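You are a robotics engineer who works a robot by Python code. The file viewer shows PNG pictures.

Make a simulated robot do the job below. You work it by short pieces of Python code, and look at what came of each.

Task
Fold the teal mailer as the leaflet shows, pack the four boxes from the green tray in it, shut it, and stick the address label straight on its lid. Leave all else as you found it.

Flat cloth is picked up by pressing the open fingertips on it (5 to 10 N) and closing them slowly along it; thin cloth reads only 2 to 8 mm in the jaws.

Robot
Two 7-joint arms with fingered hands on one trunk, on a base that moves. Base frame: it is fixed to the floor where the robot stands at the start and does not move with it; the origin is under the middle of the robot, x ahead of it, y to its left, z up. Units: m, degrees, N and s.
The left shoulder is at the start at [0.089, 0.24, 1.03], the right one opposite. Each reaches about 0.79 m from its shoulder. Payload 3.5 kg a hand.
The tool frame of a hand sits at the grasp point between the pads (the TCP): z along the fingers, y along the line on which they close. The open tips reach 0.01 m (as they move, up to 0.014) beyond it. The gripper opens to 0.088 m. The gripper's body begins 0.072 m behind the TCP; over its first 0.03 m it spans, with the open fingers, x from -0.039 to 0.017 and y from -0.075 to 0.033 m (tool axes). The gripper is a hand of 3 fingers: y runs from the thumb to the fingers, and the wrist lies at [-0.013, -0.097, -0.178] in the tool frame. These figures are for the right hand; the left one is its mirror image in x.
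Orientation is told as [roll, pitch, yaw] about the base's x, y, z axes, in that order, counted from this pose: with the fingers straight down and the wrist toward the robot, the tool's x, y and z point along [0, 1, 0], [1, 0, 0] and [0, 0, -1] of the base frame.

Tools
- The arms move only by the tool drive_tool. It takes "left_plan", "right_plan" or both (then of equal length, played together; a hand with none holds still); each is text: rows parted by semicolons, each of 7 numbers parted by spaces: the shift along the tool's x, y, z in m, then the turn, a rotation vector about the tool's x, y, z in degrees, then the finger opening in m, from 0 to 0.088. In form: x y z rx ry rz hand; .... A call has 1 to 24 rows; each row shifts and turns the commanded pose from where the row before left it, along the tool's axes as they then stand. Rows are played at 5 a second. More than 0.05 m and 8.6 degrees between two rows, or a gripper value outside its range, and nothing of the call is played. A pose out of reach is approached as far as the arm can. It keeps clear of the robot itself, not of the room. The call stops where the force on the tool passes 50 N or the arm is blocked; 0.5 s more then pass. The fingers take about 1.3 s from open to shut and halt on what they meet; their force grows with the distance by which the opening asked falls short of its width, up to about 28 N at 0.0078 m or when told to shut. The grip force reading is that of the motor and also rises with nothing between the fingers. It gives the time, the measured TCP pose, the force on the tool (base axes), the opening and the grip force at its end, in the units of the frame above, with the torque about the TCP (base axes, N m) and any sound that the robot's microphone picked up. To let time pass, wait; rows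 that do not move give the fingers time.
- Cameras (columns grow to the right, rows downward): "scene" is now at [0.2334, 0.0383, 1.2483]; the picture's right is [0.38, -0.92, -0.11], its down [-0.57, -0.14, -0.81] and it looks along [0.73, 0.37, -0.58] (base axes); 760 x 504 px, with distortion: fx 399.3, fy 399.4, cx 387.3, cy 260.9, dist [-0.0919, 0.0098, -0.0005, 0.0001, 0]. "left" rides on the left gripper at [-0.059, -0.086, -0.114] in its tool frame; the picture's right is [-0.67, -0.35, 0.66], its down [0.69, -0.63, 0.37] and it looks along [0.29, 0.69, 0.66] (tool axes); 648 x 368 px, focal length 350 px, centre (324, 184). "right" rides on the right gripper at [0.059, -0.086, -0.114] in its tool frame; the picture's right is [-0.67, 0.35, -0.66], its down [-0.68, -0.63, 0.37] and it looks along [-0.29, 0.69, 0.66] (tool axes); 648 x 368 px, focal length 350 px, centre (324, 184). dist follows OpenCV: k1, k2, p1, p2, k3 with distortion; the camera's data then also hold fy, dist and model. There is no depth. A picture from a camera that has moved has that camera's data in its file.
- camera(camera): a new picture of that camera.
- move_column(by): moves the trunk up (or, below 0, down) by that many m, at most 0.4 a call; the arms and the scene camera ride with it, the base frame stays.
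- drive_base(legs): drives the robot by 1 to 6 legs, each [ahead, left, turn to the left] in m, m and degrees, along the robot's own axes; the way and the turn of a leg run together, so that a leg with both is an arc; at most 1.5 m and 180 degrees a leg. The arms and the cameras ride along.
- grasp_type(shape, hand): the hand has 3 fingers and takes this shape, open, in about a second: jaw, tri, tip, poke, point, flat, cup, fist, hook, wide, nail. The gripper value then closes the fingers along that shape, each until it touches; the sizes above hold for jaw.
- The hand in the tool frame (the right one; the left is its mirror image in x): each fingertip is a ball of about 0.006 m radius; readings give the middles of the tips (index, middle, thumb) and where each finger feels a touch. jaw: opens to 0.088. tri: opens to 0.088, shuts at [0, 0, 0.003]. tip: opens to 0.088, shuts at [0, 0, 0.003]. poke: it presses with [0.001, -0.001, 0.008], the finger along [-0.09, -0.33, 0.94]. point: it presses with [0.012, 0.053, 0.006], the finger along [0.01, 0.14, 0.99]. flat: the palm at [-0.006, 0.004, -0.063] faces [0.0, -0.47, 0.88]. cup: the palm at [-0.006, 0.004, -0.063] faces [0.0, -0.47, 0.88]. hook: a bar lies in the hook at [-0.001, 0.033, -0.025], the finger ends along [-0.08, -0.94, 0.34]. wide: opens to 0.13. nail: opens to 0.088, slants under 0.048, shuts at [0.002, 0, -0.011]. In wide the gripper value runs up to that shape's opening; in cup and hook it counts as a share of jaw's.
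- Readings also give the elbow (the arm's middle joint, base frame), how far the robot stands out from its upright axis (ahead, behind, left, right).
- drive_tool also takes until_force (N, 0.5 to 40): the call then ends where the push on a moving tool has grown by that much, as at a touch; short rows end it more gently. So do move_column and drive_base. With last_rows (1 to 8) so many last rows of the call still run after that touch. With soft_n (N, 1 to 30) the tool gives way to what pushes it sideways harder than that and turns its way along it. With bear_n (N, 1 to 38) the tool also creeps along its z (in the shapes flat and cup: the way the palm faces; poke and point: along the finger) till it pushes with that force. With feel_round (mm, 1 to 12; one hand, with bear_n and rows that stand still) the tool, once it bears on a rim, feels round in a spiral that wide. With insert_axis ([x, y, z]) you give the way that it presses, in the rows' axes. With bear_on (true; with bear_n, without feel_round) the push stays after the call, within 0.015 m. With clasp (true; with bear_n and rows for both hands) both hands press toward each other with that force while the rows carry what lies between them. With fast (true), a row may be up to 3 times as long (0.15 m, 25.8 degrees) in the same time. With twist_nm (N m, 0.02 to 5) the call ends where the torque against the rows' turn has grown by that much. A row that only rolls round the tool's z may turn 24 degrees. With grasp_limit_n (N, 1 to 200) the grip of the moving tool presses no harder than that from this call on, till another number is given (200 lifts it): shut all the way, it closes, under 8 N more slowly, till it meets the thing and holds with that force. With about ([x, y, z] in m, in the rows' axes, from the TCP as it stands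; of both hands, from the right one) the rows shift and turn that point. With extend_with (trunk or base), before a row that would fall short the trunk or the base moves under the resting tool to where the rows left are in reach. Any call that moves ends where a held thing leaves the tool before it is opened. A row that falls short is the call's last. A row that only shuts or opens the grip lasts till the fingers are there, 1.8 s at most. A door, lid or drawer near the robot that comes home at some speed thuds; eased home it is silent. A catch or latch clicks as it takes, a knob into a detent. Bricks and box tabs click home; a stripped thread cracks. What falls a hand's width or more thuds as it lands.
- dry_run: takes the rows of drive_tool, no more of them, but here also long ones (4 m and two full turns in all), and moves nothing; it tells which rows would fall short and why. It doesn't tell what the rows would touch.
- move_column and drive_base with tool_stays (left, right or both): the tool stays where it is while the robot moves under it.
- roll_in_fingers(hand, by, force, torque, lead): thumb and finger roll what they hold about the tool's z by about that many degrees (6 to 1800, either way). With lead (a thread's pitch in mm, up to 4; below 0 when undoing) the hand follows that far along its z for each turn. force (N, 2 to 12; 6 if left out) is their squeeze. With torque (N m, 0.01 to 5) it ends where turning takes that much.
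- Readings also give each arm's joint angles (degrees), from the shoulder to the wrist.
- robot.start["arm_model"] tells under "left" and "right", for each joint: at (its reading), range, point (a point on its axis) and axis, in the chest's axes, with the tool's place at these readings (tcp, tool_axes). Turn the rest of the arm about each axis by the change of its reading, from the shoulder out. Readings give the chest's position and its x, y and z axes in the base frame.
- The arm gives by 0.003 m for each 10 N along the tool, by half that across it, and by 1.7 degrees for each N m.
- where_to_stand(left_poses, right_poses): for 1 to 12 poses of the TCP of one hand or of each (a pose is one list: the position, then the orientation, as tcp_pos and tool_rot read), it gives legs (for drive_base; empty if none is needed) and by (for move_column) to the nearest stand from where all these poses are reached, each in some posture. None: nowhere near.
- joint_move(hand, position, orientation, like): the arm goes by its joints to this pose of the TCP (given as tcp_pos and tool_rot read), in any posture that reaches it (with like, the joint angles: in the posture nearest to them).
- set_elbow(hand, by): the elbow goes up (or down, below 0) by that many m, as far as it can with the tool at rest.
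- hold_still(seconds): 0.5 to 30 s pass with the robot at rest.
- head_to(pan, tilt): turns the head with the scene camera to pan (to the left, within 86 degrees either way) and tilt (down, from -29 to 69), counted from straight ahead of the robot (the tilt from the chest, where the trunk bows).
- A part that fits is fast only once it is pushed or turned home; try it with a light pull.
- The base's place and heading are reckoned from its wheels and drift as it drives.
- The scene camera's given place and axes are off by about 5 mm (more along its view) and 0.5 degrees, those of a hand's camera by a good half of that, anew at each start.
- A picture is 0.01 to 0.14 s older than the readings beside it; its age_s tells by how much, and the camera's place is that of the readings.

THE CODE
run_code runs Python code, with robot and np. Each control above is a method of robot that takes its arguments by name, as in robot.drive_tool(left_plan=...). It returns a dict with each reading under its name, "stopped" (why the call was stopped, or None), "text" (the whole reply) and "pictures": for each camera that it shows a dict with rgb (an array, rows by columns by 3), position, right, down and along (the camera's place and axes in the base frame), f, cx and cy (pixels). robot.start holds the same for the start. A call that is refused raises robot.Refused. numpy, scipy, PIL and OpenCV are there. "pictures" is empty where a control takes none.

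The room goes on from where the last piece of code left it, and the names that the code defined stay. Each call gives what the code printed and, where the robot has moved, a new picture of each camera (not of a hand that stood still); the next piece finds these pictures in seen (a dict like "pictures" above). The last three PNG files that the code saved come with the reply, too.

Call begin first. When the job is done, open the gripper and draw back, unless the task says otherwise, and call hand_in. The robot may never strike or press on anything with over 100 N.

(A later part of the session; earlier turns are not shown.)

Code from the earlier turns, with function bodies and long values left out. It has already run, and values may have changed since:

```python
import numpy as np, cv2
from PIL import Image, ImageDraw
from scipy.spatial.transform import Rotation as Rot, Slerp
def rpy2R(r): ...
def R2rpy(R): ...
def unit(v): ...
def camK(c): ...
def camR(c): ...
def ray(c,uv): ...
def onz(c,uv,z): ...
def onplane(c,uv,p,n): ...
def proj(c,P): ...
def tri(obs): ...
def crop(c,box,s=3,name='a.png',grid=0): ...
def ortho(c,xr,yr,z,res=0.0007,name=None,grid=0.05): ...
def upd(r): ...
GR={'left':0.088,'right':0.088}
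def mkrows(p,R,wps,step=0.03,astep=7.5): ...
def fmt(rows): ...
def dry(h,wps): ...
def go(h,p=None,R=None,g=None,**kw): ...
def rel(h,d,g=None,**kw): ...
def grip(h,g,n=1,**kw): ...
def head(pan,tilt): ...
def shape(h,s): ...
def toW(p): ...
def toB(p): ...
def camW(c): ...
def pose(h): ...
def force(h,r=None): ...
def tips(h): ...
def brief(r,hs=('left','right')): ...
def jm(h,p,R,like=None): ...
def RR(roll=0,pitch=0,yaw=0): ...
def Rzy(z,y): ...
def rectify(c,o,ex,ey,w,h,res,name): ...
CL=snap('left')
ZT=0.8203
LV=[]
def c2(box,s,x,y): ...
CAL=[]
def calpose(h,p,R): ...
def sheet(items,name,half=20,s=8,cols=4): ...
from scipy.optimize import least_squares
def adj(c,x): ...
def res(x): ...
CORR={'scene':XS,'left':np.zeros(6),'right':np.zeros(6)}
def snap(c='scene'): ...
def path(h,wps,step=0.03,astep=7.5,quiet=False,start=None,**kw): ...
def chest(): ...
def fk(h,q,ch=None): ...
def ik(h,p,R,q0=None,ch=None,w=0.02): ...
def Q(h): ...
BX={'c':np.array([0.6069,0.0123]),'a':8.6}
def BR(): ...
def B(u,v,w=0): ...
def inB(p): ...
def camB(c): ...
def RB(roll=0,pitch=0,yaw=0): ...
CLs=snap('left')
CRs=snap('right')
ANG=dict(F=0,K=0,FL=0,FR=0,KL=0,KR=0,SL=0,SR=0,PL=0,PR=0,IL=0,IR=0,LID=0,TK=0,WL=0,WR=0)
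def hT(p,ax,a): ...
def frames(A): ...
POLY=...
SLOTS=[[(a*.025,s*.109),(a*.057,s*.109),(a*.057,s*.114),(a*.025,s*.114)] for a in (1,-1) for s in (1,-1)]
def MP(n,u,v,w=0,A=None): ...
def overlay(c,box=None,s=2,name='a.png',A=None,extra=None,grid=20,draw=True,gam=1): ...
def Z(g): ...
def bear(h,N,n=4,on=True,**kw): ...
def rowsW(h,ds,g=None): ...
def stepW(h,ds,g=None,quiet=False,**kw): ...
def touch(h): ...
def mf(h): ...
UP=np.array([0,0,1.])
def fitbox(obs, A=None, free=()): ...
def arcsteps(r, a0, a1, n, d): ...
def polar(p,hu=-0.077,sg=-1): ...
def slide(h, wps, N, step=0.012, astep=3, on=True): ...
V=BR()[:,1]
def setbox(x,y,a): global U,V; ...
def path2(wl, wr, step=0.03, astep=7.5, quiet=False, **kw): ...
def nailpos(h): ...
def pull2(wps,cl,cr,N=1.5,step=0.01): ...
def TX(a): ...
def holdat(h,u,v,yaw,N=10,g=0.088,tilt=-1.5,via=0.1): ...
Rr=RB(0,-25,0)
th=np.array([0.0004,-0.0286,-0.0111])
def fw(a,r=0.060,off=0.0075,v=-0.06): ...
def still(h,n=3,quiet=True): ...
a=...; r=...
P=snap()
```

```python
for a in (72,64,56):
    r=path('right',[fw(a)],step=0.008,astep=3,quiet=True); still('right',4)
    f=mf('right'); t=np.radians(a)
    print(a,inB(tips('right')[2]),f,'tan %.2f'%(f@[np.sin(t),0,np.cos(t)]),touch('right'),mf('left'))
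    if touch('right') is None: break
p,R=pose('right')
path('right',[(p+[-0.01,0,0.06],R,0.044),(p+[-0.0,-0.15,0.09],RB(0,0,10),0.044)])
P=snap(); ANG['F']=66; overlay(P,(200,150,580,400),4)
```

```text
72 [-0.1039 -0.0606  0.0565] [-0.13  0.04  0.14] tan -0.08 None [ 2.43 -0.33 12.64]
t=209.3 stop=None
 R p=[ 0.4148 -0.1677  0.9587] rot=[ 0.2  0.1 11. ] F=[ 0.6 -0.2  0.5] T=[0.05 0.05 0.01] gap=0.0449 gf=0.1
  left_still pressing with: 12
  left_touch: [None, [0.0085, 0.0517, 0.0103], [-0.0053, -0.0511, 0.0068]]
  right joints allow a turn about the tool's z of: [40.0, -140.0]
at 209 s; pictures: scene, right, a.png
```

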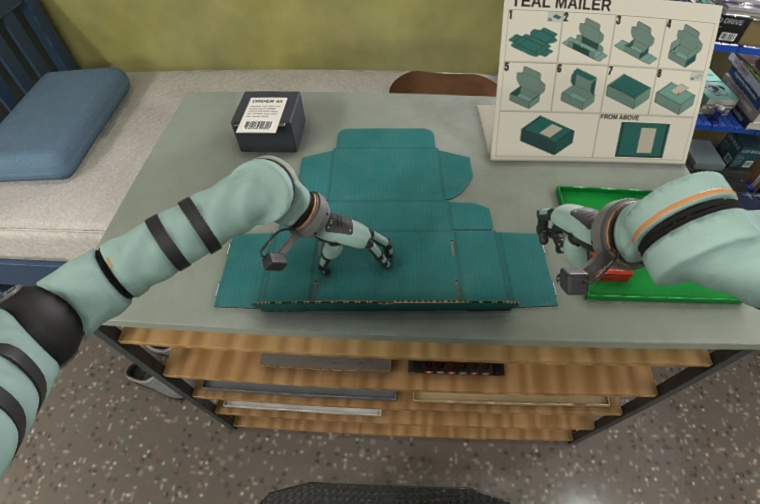

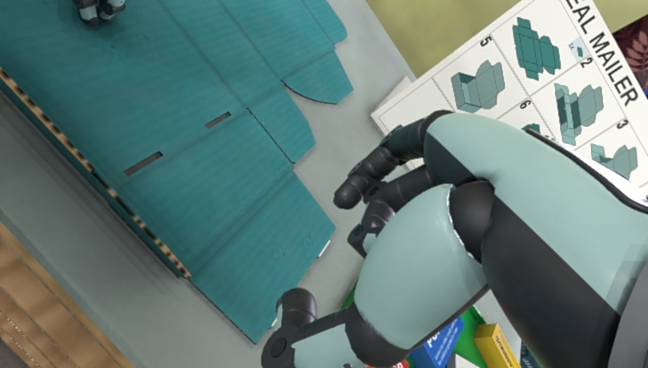

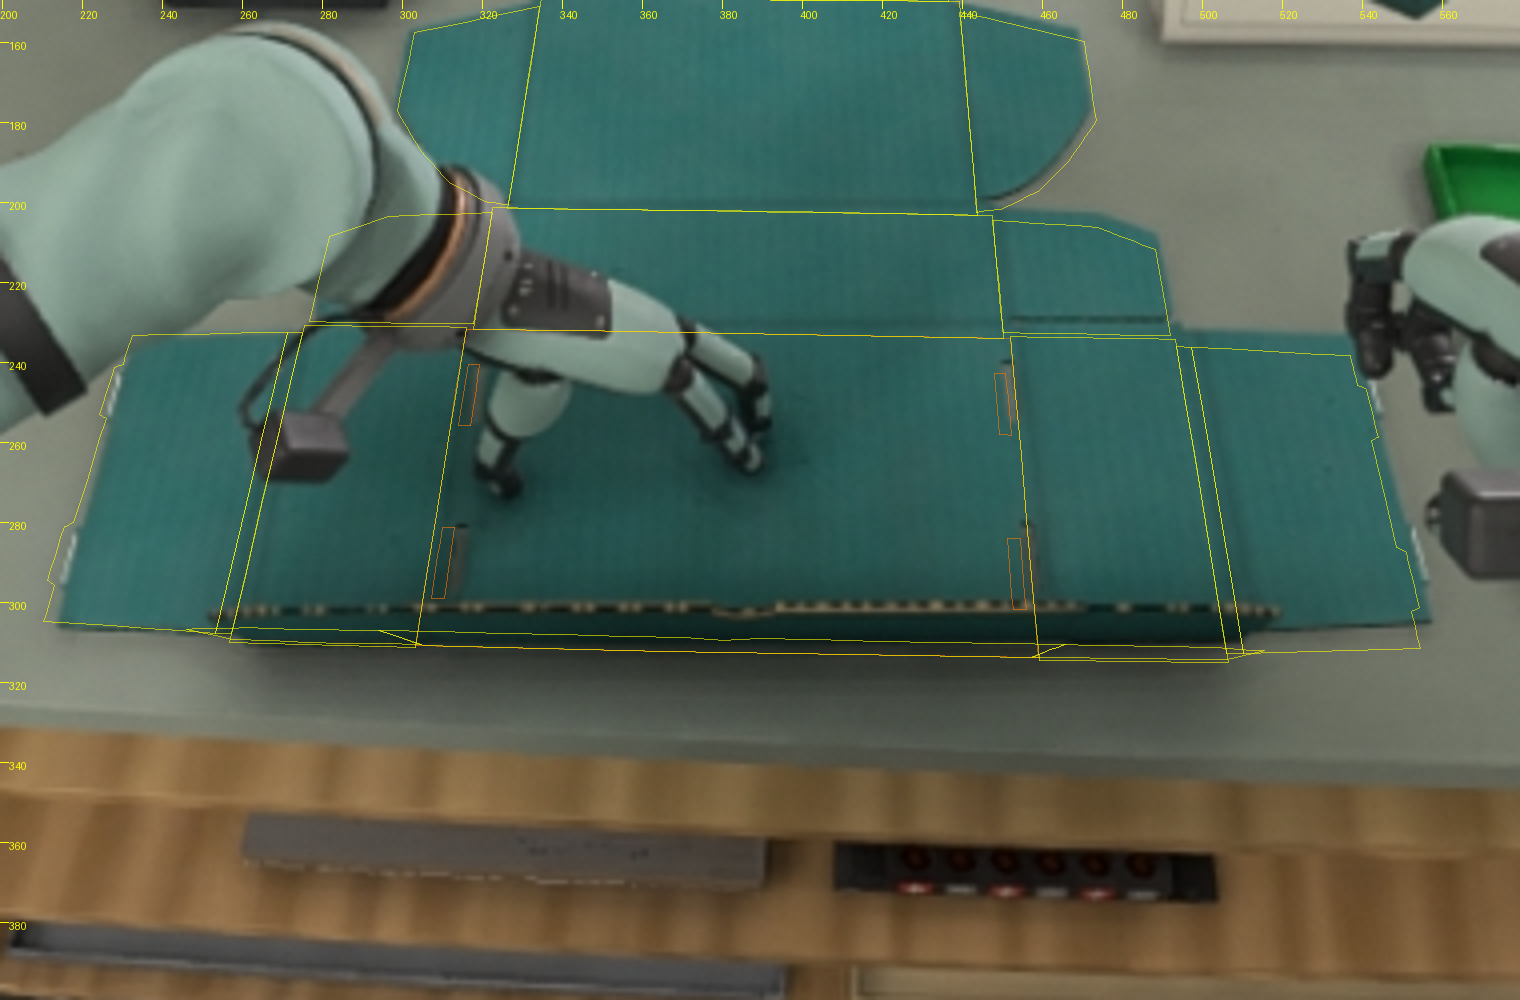

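```python
b=(200,150)
def pk(c,b,s,L): return [(c,n,u,v,c2(b,s,x,y)) for n,u,v,x,y in L]
fitbox(pk(P,b,4,[('IL',-.071,.2645,59,627),('IR',-.071,-.2645,1431,621),('IL',.071,.2645,136,336),('WR',.270,-.169,1079,29),('KR',.130,-.187,1157,233),('F',-.148,.011,713,606),('F',-.148,-.011,778,606),('FL',-.13,.187,208,614),('FR',-.13,-.187,1280,611)]),free=('F',))
setbox(*BX['c'],BX['a'])
upd(robot.hold_still(seconds=15))
P=snap(); overlay(P,(200,150,580,400),4)
```

```text
box {'c': array([0.4943, 0.0361]), 'a': np.float64(2.2961575729673696)} {'F': 71.2} res [ 0.3 -0.4 -0.  -0.1  0.6  0.6 -0.2  0.1 -0.2  0.1 -0.5 -0.1 -0.3 -0.2  0.1  0.3  0.2  0.1]
at 226 s; pictures: scene, a.png
```

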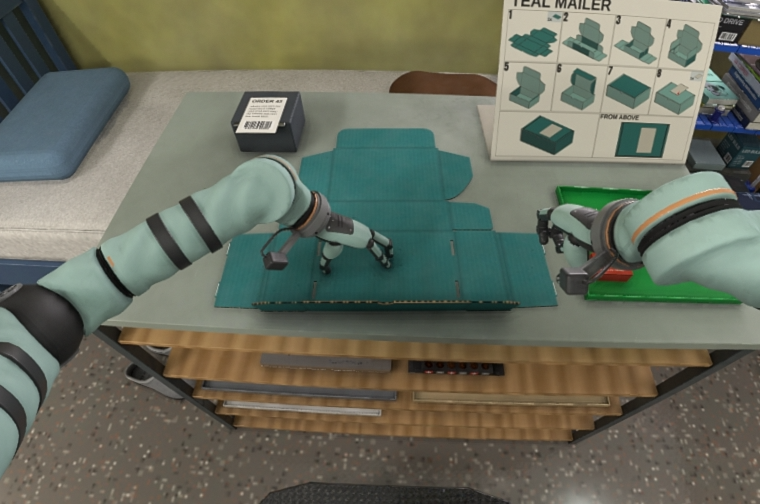

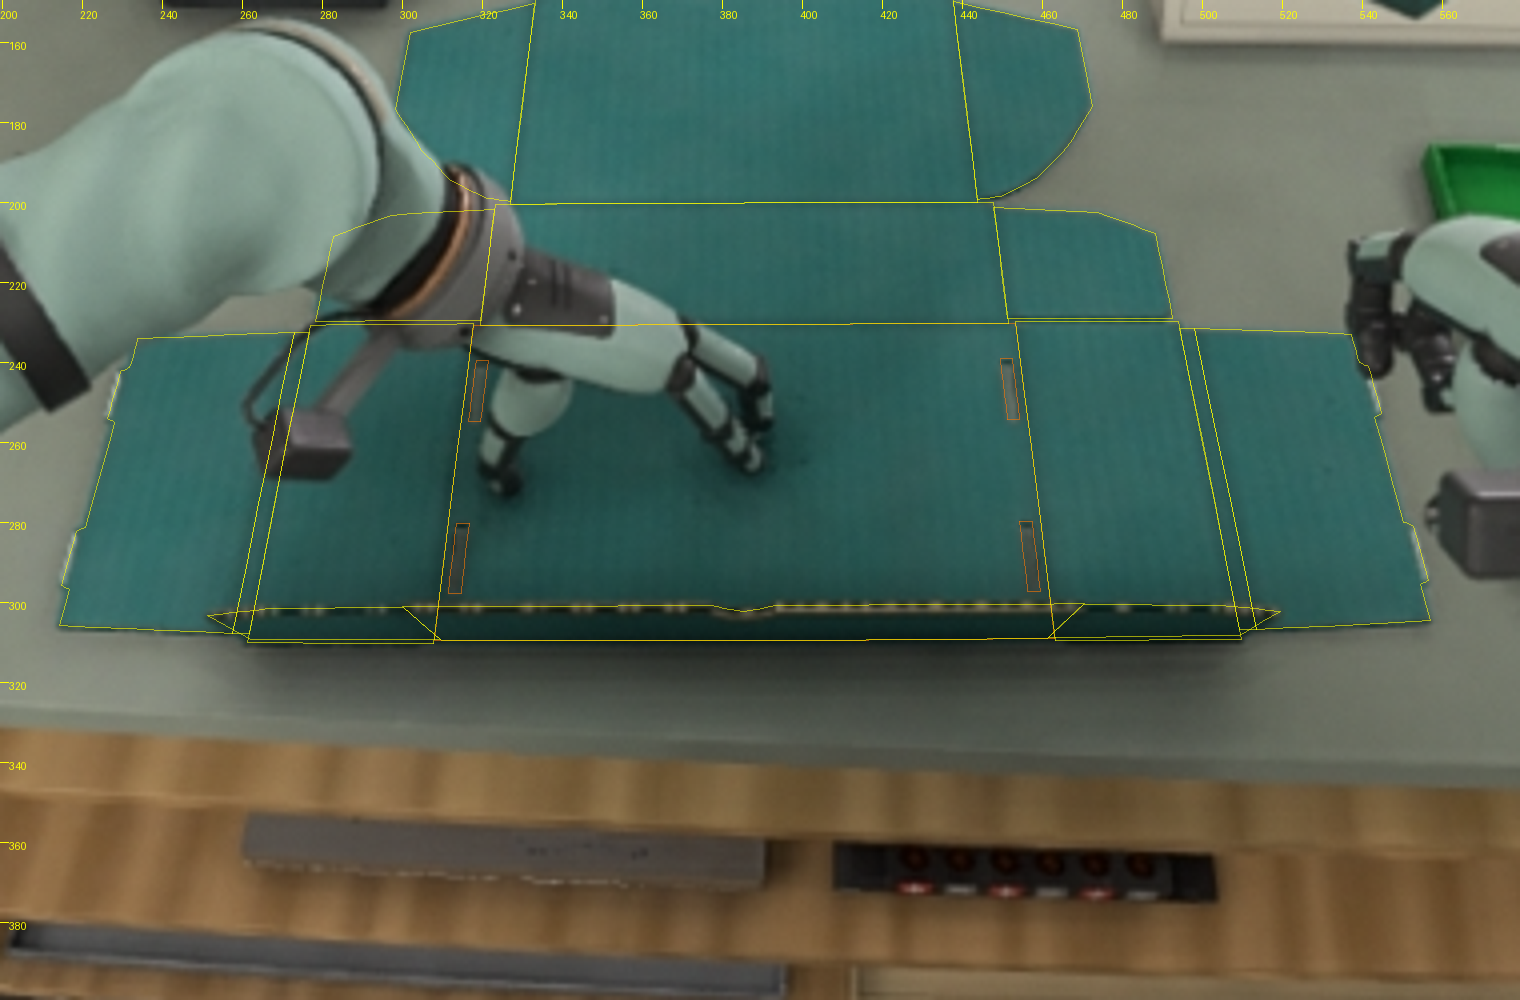

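```python
rel('left',[0,0,0.015],quiet=True)
holdat('left',0.025,0.035,-85,15,via=0)
path('right',[(fw(55)[0]+[0,0,0.05],fw(55)[1],0.044),fw(58)],quiet=True)
path('right',[fw(a) for a in (70,85,100,110,120)],step=0.008,astep=3,quiet=True); still('right',3)
print(inB(tips('right')),mf('right'),touch('right'),mf('left'))
P=snap(); overlay(P,(200,150,580,400),4,A={'F':118})
```

```text
over [0.0251 0.035  0.0236] [ 57.4  33.3 -48.4  77.7 104.  -73.1 -23.2]
t=233.3 stop=None
 L p=[0.5189 0.0725 0.8308] rot=[  0.6  -2.2 -82.7] F=[ 0.   5.3 16.9] T=[-0.12 -0.07 -0.06] gap=0.0806 gf=0.0
  left_mean force: [-0.71, 2.09, 12.99]
  left_still pressing with: 15
  left_touch: [None, [0.0069, 0.0517, 0.0101], [-0.0021, -0.0565, 0.0058]]
  right_mean force: [-0.1, 0.37, -0.06]
  left joints allow a turn about the tool's z of: [60.0, -160.0]
[[ 0.0031 -0.0601  0.0499]
 [-0.0231 -0.0678  0.0812]
 [-0.0526 -0.0607  0.0592]] [-4.04 -0.93  0.77] [None, None, array([-0.0491, -0.0627,  0.0513])] [ 0.91  1.8  13.94]
at 238 s; pictures: scene, right, left, a.png
```

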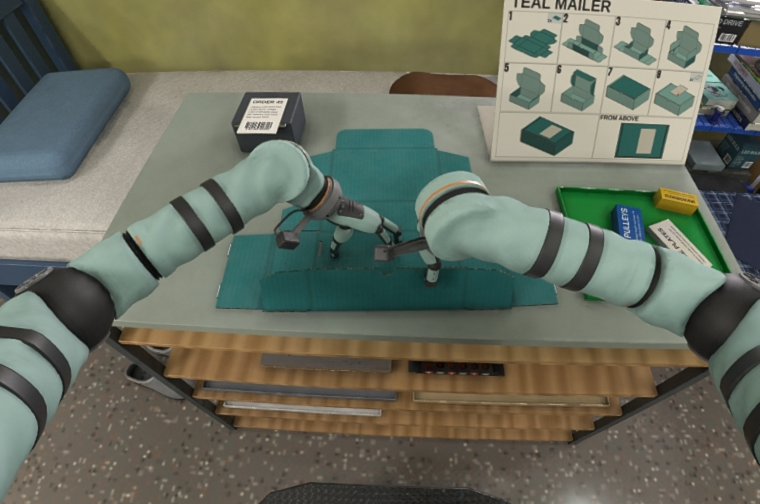

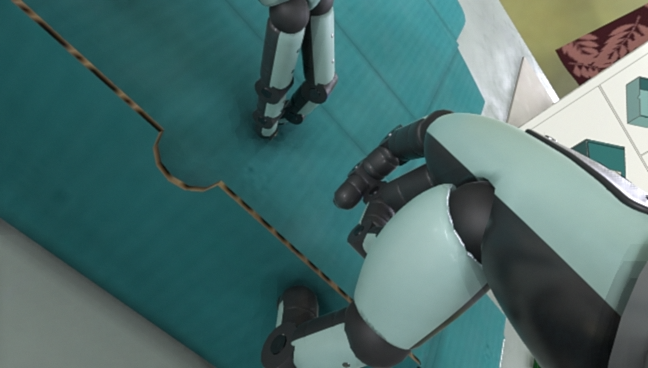

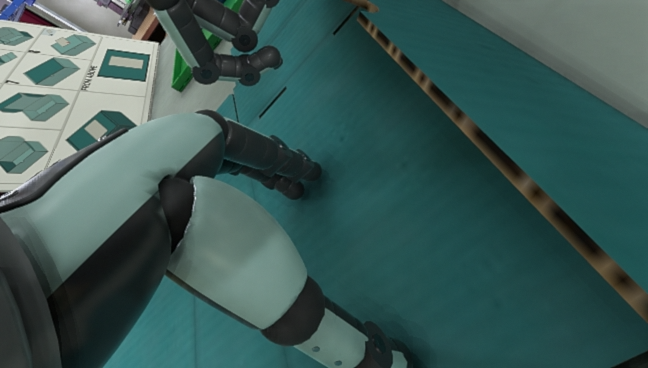

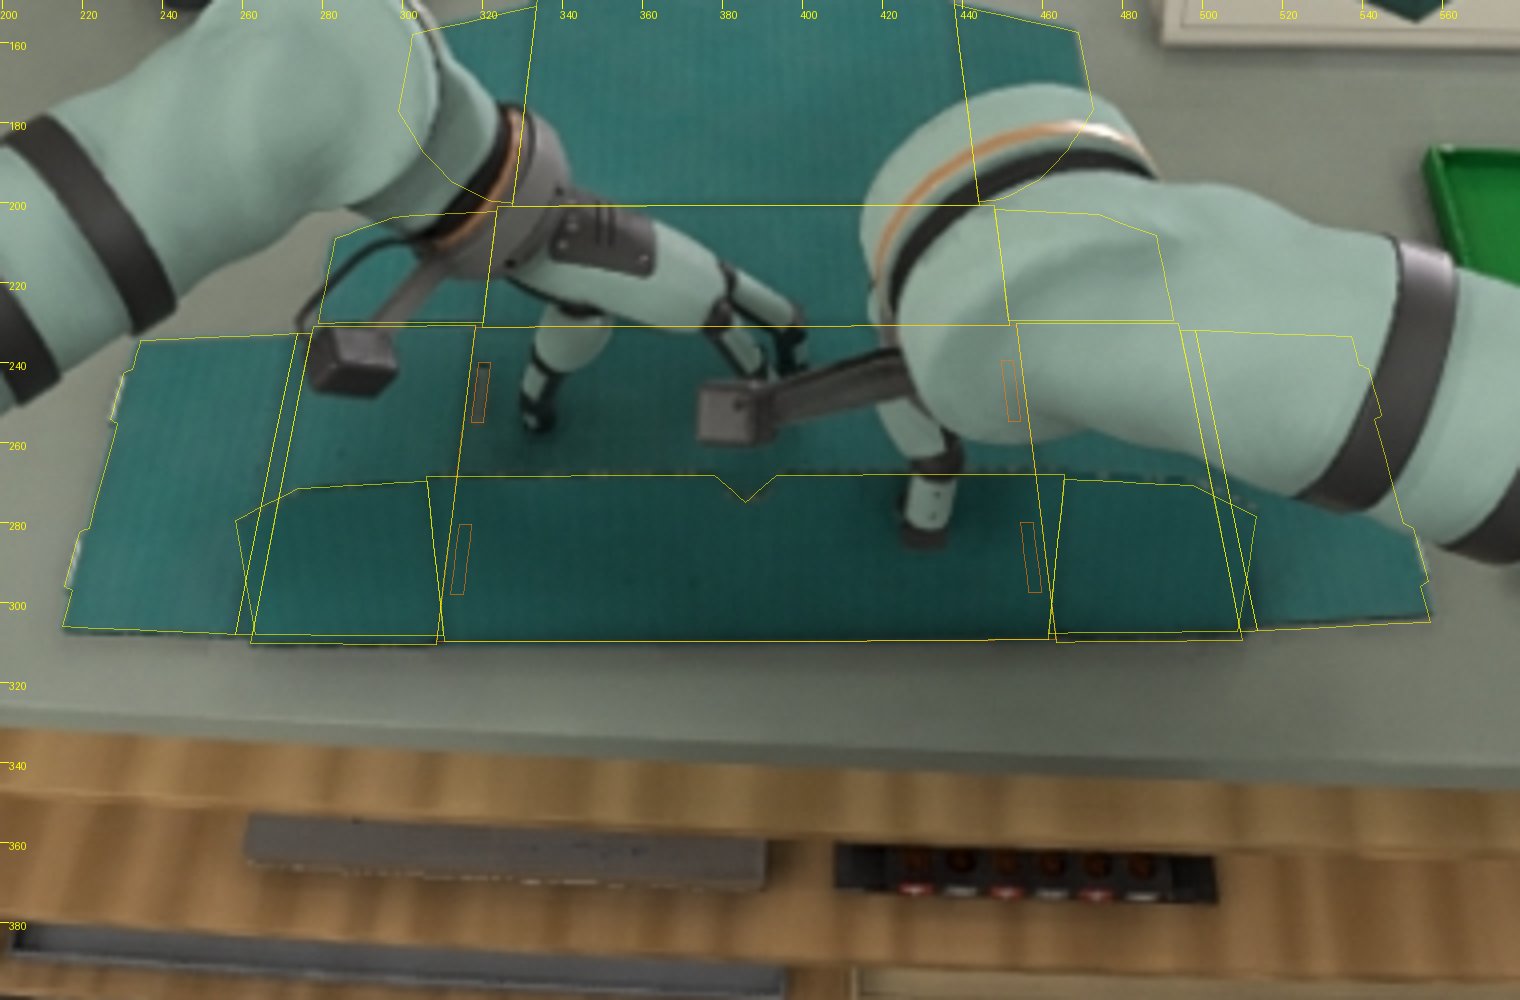

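```python
path('right',[fw(123)],step=0.008,astep=3,quiet=True); still('right',3)
path('right',[fw(a) for a in (110,100,88,78)],step=0.008,astep=3,quiet=True)
p,R=pose('right')
path('right',[(p+[-0.005,0,0.05],R,0.044),(p+[0.03,-0.16,0.09],RB(0,0,20),0.044)],quiet=True)
P=snap(); overlay(P,(200,150,580,400),4,A={'F':88})
```

```text
at 246 s; pictures: scene, right, a.png
```

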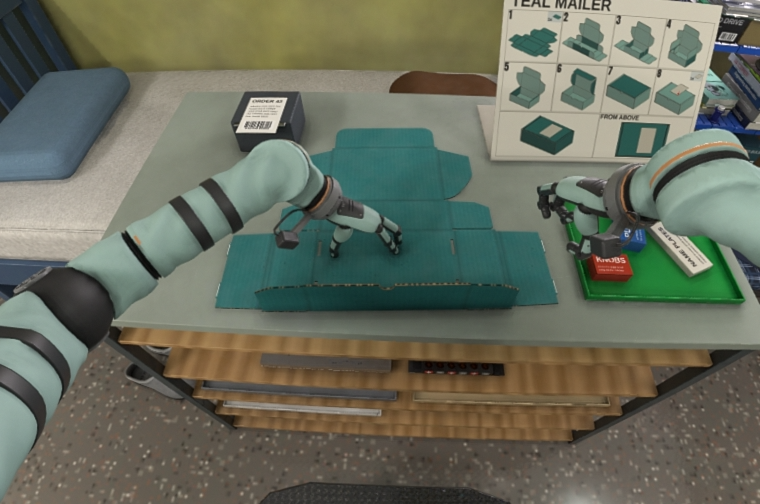

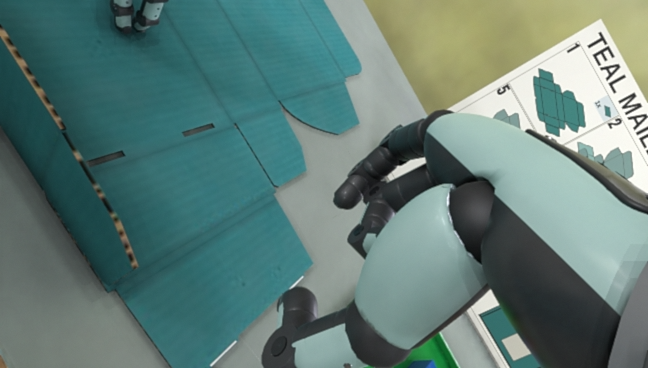

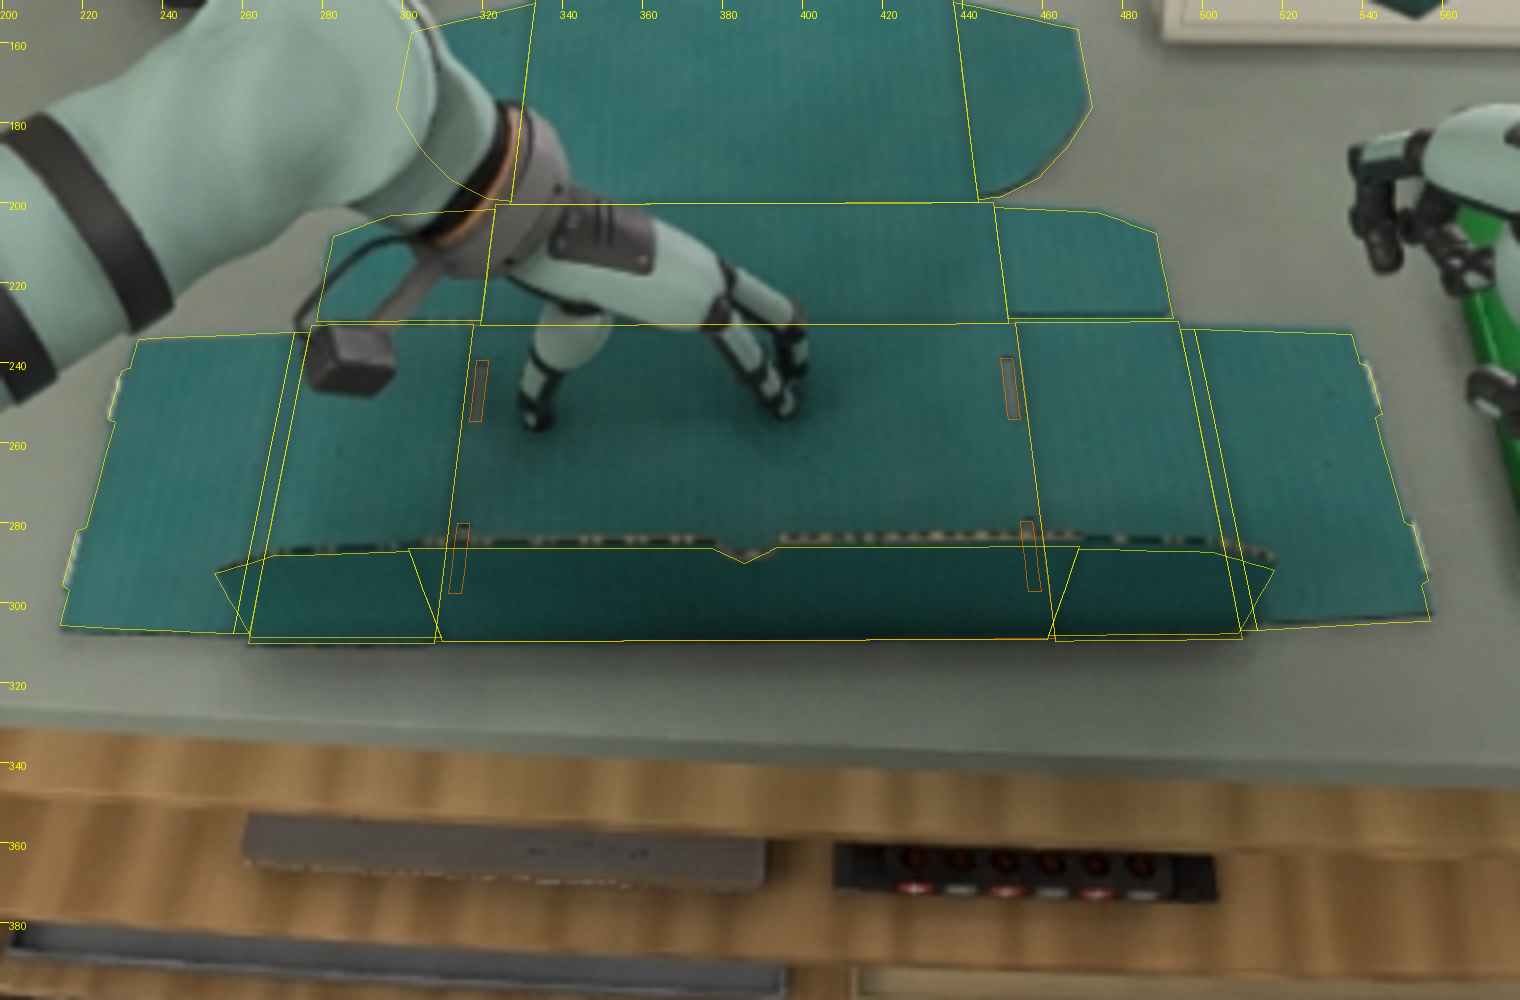

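```python
ANG['F']=89.5; setbox(0.4947,0.036,2.5)
path('left',[(pose('left')[0]+[0,0,0.11],pose('left')[1],0.088),(B(-0.06,0.10,0.13),RB(0,0,-20),0.05)],quiet=True)
r=upd(robot.move_column(by=-0.10,tool_stays='both'))
r=upd(robot.drive_base(legs=[[0.02,0,8]],tool_stays='both')); brief(r); print(chest(),r['robot x, y, heading'])
for yaw in (40,50,60):
    Rr=RB(0,-15,yaw); print(ik('right',B(0.205,-0.151,0.013)-Rr@th,Rr,Q('right')))
print(dry('left',[(B(-0.077,0.05,0.12),RB(),0.04),(B(-0.077,0.05,0.055),RB(),0.04),(B(-0.075,0.05,0.125),RB(0,9,0),0.04)]))
head(-6,42)
P=snap(); overlay(P,None,2)
```

```text
t=255.5 stop=None
 L p=[0.4317 0.1328 0.9447] rot=[ -0.1   0.5 -17.5] F=[ 0.5 -0.7 -0.2] T=[0.02 0.02 0.01] gap=0.0506 gf=0.0
 R p=[ 0.4627 -0.1847  0.9583] rot=[-0.4  0.  22.5] F=[-0.9 -0.1 -0.5] T=[ 0.01  0.03 -0.02] gap=0.0443 gf=0.0
(array([0.0576, 0.0285, 1.0627]), array([[ 0.9581, -0.1425,  0.2486],
       [ 0.1382,  0.9898,  0.0348],
       [-0.2511,  0.0011,  0.968 ]])) [0.096, -0.0949, 29.3]
(array([ 64.,  53., -40.,  77.,  87., -50.,   7.]), 0.0, 0.0, array([ 0.39, -0.34,  0.96]))
(array([ 64.,  49., -34.,  71.,  99., -58., -11.]), 0.0, 0.0, array([ 0.4 , -0.33,  0.95]))
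(array([ 64.,  45., -28.,  64., 109., -68., -24.]), 0.0, 0.0, array([ 0.4 , -0.31,  0.94]))
every row is in reach
left fingertips at the last pose, as now bent (base frame): [[0.479, 0.12, 0.936], [0.474, 0.133, 0.937], [0.421, 0.099, 0.947]]
at 257 s; pictures: scene, left, a.png
```

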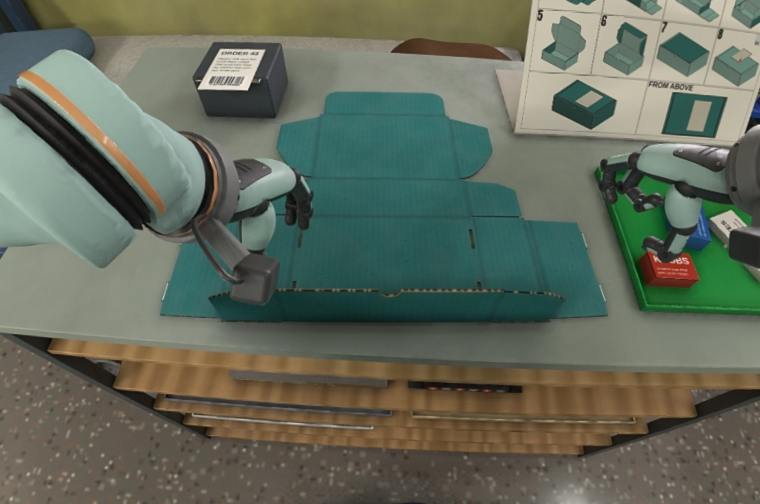

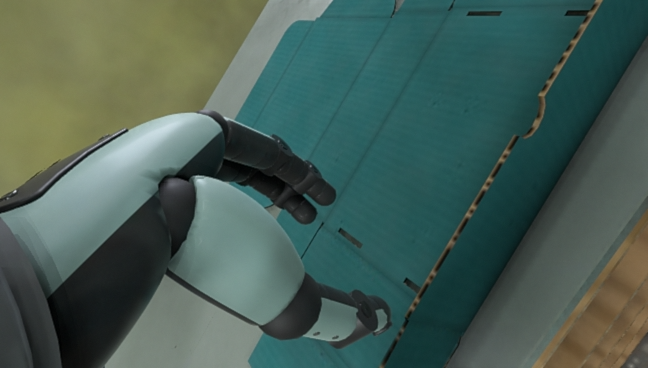

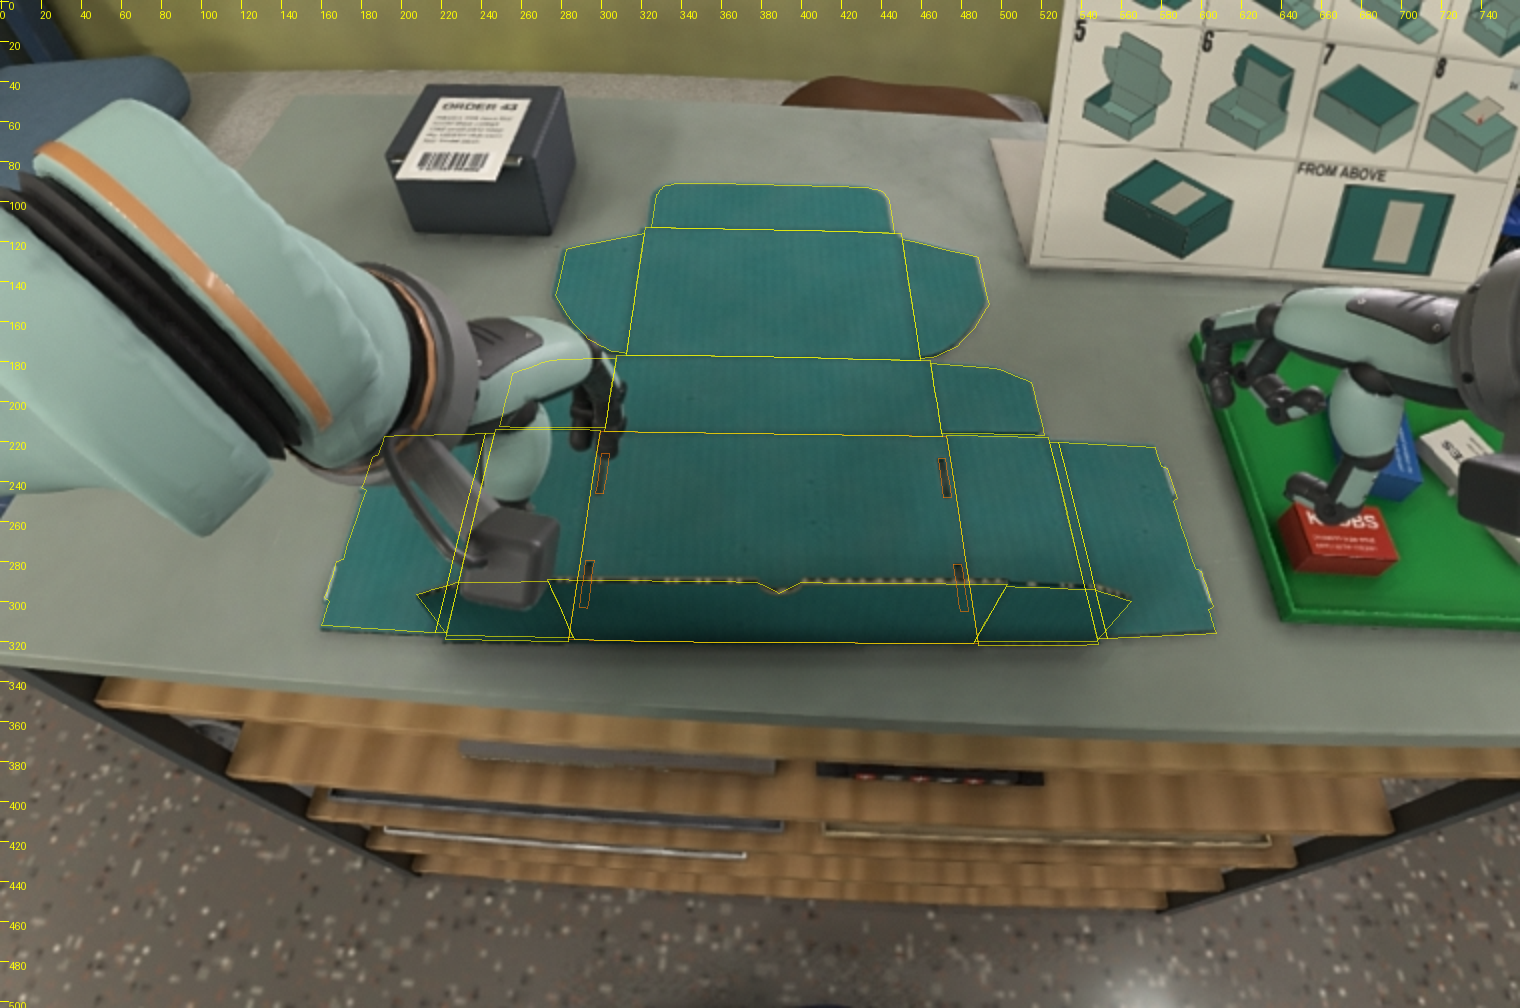

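```python
path('left',[(B(-0.077,0.045,0.10),RB(),0.03),(B(-0.077,0.045,0.056),RB(),0.03)],step=0.015)
grip('left',0.0,grasp_limit_n=10)
def rot_about(p,R,c,ax,a):
    M=Rot.from_rotvec(unit(ax)*np.radians(a)).as_matrix(); return c+M@(p-c),M@R
PL0=pose('left')
path('left',[rot_about(*PL0,B(0.364,0,0),V,a)+(0.0,) for a in (3,6,9)],step=0.01,astep=2)
P=snap(); C=snap('right'); crop(C,(0,0,648,368),2,'a.png',grid=20)
```

```text
t=259.2 stop=None
 L p=[0.416  0.0778 0.8767] rot=[0.  0.  2.5] F=[-0.   0.5 -0.2] T=[ 0.01 -0.01  0.04] gap=0.0297 gf=0.3
  left joints allow a turn about the tool's z of: [170.0, -20.0]
t=260.9 stop=None
 L p=[0.4159 0.0779 0.8766] rot=[0.  0.  2.5] F=[ 0.3 -0.1 -0.6] T=[ 0.01 -0.03  0.02] gap=0.0006 gf=9.8
  left_mean force: [0.19, -0.01, 0.17]
  left_touch: [[-0.004, 0.0006, 0.0029], [0.0088, 0.0013, 0.0034], [0.0, -0.0017, 0.0019]]
  right_mean force: [-0.16, 0.02, 0.03]
  left joints allow a turn about the tool's z of: [170.0, -20.0]
t=263.2 stop=None
 L p=[0.4294 0.0789 0.9451] rot=[0.  8.8 2.5] F=[ 0.7  0.5 -0.5] T=[0.04 0.   0.04] gap=0.0003 gf=10.2
  left_touch: [[-0.0047, 0.0011, 0.0029], [0.0092, 0.0011, 0.0031], [0.0005, -0.0018, 0.0019]]
  left joints allow a turn about the tool's z of: [130.0, -70.0]
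at 263 s; pictures: scene, left, a.png
```

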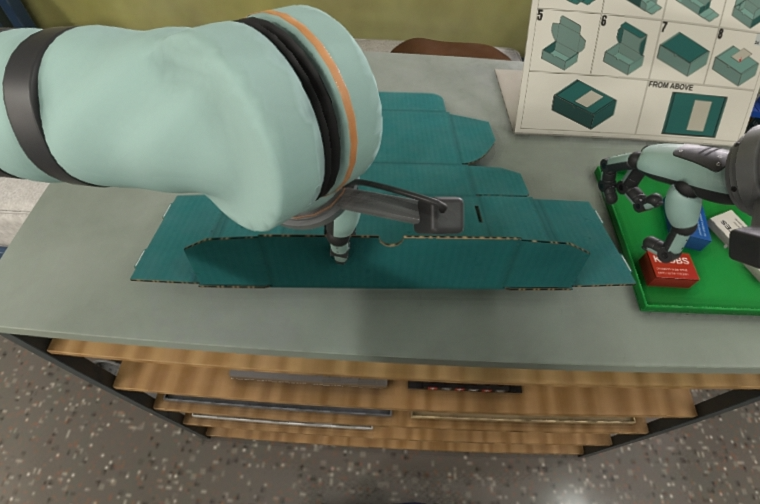

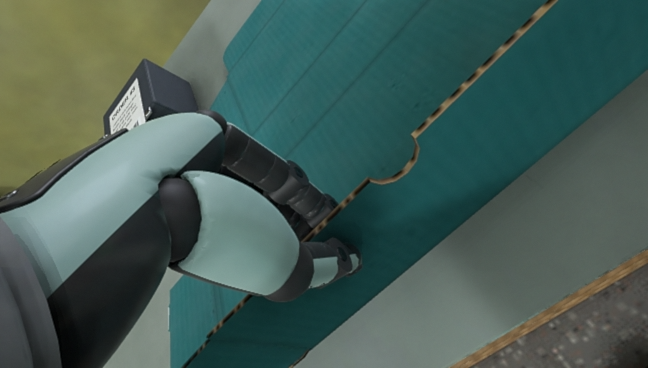

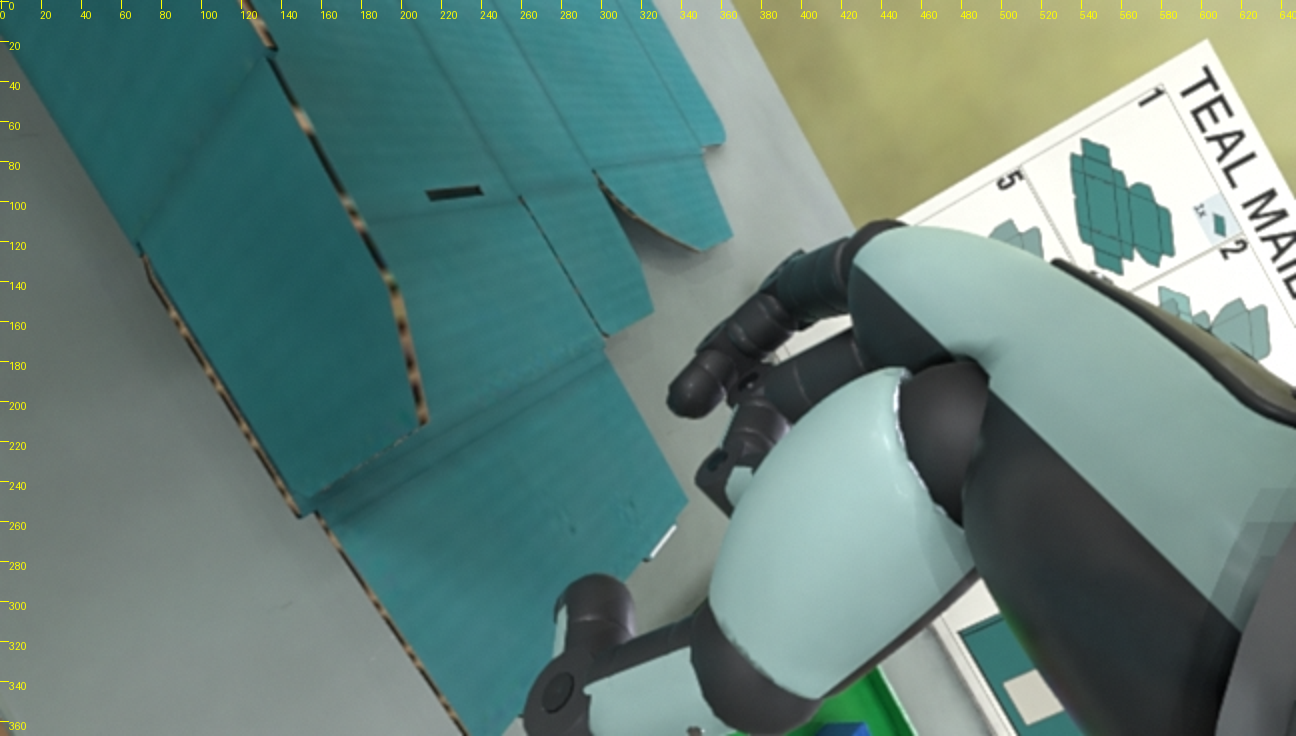

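```python
from scipy.spatial import cKDTree
def tealmask(rgb):
    f=cv2.GaussianBlur(rgb.astype('f4'),(0,0),0.7); R_,G_,B_=f[...,0],f[...,1],f[...,2]
    return ((G_-R_)/(G_+8)>0.27)&(np.abs(B_-G_)/(G_+8)<0.22)&(G_>45)&(G_<165)
def tealedge(rgb):
    m=tealmask(rgb).astype('u1'); m=cv2.morphologyEx(m,cv2.MORPH_OPEN,np.ones((3,3),'u1'))
    cs,_=cv2.findContours(cv2.resize(m,None,fx=3,fy=3,interpolation=cv2.INTER_NEAREST),cv2.RETR_LIST,cv2.CHAIN_APPROX_NONE)
    p=np.concatenate([c[:,0] for c in cs if len(c)>60])[::6]; p=(p+.5)/3-.5
    H,W=m.shape; return p[(p[:,0]>2)&(p[:,0]<W-3)&(p[:,1]>2)&(p[:,1]<H-3)]
sv=(BX['c'].copy(),BX['a']); setbox(0.6075,0.0129,8.6)
MPts=[]
for pl in list(POLY.values())+SLOTS:
    for i in range(len(pl)):
        a,b_=np.array(pl[i]),np.array(pl[(i+1)%len(pl)]); MPts+=list(np.linspace(a,b_,int(np.linalg.norm(a-b_)/0.0003)+2))
tree=cKDTree(np.array(MPts))
def backp(c,uv,z):
    d=np.c_[(uv[:,0]-c['cx'])/c['f'],(uv[:,1]-c['cy'])/c['f'],np.ones(len(uv))]@camR(c)
    t=(z-c['position'][2])/d[:,2]; return c['position']+d*t[:,None],t
for h,views in (('left',[CLs,CL,LV[0],LV[1]]+[c[3] for c in CAL if c[0]=='left']),('right',[CRs]+[c[3] for c in CAL if c[0]=='right'])):
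    E=[tealedge(c['rgb']) for c in views]
    def f(x):
        r=[]
        for c,e in zip(views,E):
            Pw,t=backp(adj(c,x),e,ZT+0.002); d=tree.query(inB(Pw)[:,:2])[0]; r.append(np.where(t>0,np.minimum(d,0.02),0.02)/0.001)
        return np.concatenate(r+[x[:3]/0.002,x[3:]/0.004])
    x=np.zeros(6)
    for fs in (3,1): x=least_squares(f,x,loss='cauchy',f_scale=fs,x_scale=[.001]*3+[.003]*3,diff_step=None).x
    print(h,x[:3],np.degrees(x[3:]),np.median(f(np.zeros(6))),np.median(f(x))); CORR[h]=x
setbox(*sv[0],sv[1])
C=snap('right')
p,e=tri([(C,(349,124.5)),(P,(494,146))]); print(inB(p),e)
crop(P,(440,90,560,210),8,'a.png',grid=10)
```

```text
left [0.0021 0.0002 0.0014] [0.1932 0.2652 0.1835] 1.0818223512590228 0.65753237291865
right [0.0009 0.0009 0.004 ] [ 0.193  -0.2512 -0.1793] 3.703753482538933 1.3907011305311103
[ 0.2045 -0.1638  0.0237] [0.004, 0.004]
at 263 s; pictures: a.png
```

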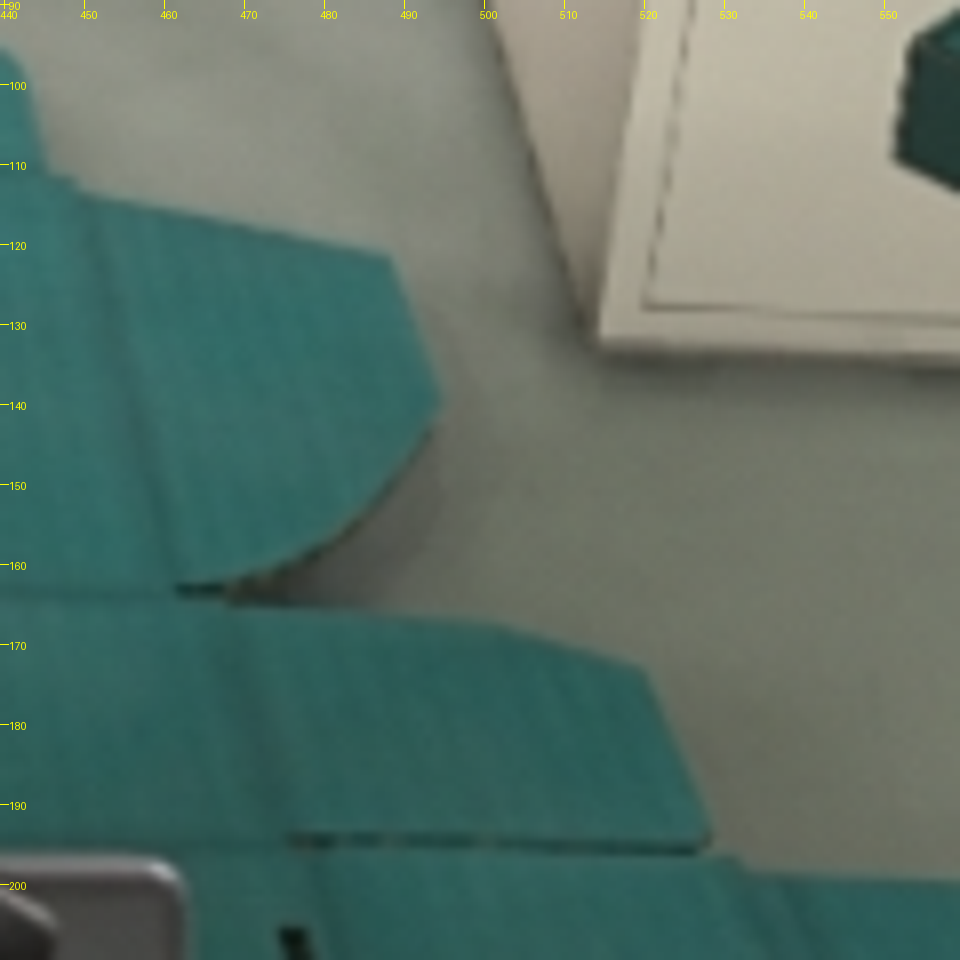

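```python
for uvc,uvp in (((349,124.5),(494.4,139.3)),((365,118),(488,121.3)),((326,156),(520,173))):
    p,e=tri([(C,uvc),(P,uvp)]); print(inB(p),e)
Rr=RB(0,-15,62)
hk=np.array([np.cos(np.radians(62)),np.sin(np.radians(62)),0])
T0=np.array([0.207,-0.152,0.0])
def thumbat(pb,R): return (B(*pb)-R@th,R,0.044)
path('right',[thumbat(T0-0.024*hk+[0,0,0.09],Rr),thumbat(T0-0.024*hk+[0,0,0.04],Rr)])
print(Q('right'))
stepW('right',[-UP*0.004]*7,until_force=1.5); print(inB(tips('right')),touch('right'))
```

```text
[ 0.2154 -0.1647  0.0219] [0.0007, 0.0007]
[ 0.2697 -0.1649  0.0138] [0.0008, 0.0008]
[ 0.1319 -0.1847  0.0335] [0.0003, 0.0003]
t=266.4 stop=None
 R p=[ 0.7102 -0.1033  0.8594] rot=[ -0.1 -15.1  64.2] F=[-0.1 -0.3  1.3] T=[0.04 0.03 0.02] gap=0.0443 gf=0.0
  left_touch: [[-0.0059, 0.0008, 0.003], [0.0101, 0.0, 0.0033], [0.0001, -0.0014, 0.0023]]
  right joints allow a turn about the tool's z of: [140.0, -40.0]
[ 63.1  50.2 -25.8  70.3 112.9 -73.2 -21.7]
t=268.3 stop=None
 R p=[ 0.7103 -0.1027  0.8295] rot=[ -0.1 -15.2  64.3] F=[ 0.3 -0.1 -0.4] T=[0.02 0.03 0.01] gap=0.0443 gf=0.0
  left_touch: [[-0.0052, 0.0011, 0.003], [0.0092, 0.001, 0.0031], [0.0, -0.0022, 0.0017]]
  right joints allow a turn about the tool's z of: [170.0, -40.0]
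[[ 0.2204 -0.1269  0.0281]
 [ 0.2096 -0.163   0.0458]
 [ 0.1945 -0.1755  0.0136]] None
at 268 s; pictures: scene, right
```

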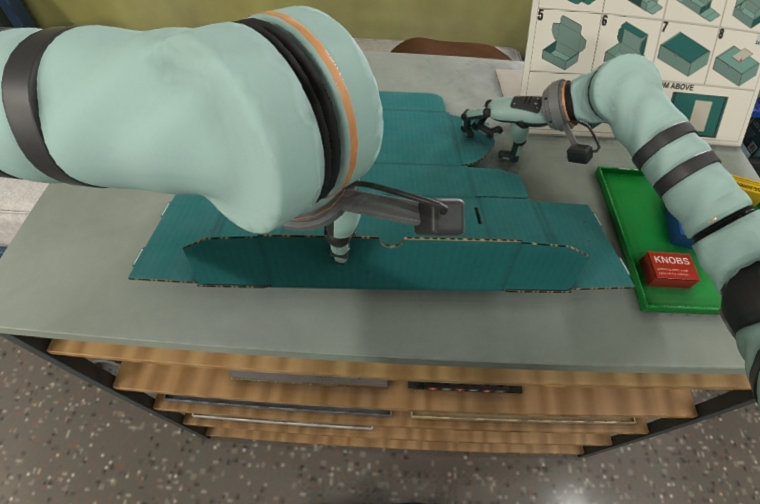

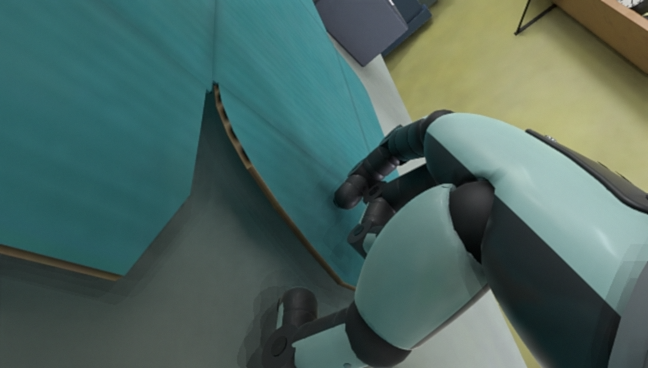

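```python
Rr=RB(0,-18,62)
path('right',[thumbat(T0-0.02*hk+[0,0,0.0135],Rr),thumbat(T0+0.006*hk+[0,0,0.0135],Rr),thumbat(T0+0.006*hk+[0,0,0.018],Rr)],step=0.006,until_force=2.5)
print(inB(tips('right')),touch('right'))
C=snap('right'); Image.fromarray(C['rgb']).save('b.png')
path('left',[rot_about(*PL0,B(0.364,0,0),V,a)+(0.0,) for a in (6,3,0.15)],step=0.01,astep=2)
grip('left',0.04)
rel('left',[0,0,0.04],quiet=True)
print(touch('right'))
```

```text
t=270.3 stop=None
 R p=[ 0.7256 -0.0737  0.837 ] rot=[  0.2 -17.9  64.7] F=[ 0.4  0.  -0.2] T=[-0.   -0.03  0.02] gap=0.0443 gf=0.1
  left_touch: [[-0.0038, 0.0006, 0.0028], [0.009, 0.0008, 0.003], [-0.0003, -0.0018, 0.0028]]
  right joints allow a turn about the tool's z of: [170.0, -30.0]
[[ 0.2364 -0.0994  0.0367]
 [ 0.2257 -0.1362  0.0526]
 [ 0.2112 -0.1474  0.0196]] None
t=272.5 stop=None
 L p=[0.417  0.0772 0.879 ] rot=[0.1 0.5 2.6] F=[ 0.2 -0.5 -0.7] T=[-0.   -0.01 -0.04] gap=0.0012 gf=10.0
  left_touch: [[-0.0039, 0.0007, 0.0035], [0.0095, 0.0014, 0.0037], [0.0003, -0.0022, 0.0015]]
  right_touch: [None, None, [-0.0002, -0.034, -0.0201]]
  left joints allow a turn about the tool's z of: [170.0, -20.0]
t=274.0 stop=None
 L p=[0.4171 0.0775 0.879 ] rot=[0.2 0.5 2.6] F=[ 0.5 -0.1 -0.3] T=[-0.02 -0.02  0.02] gap=0.0379 gf=0.1
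  left_mean force: [0.01, 0.11, 0.1]
  right_mean force: [-0.06, 0.04, -0.7]
  right_touch: [None, None, [0.0005, -0.0337, -0.0204]]
  left joints allow a turn about the tool's z of: [170.0, -20.0]
[None, None, array([ 0.2105, -0.1503,  0.0244])]
at 275 s; pictures: scene, right, left, b.png
```

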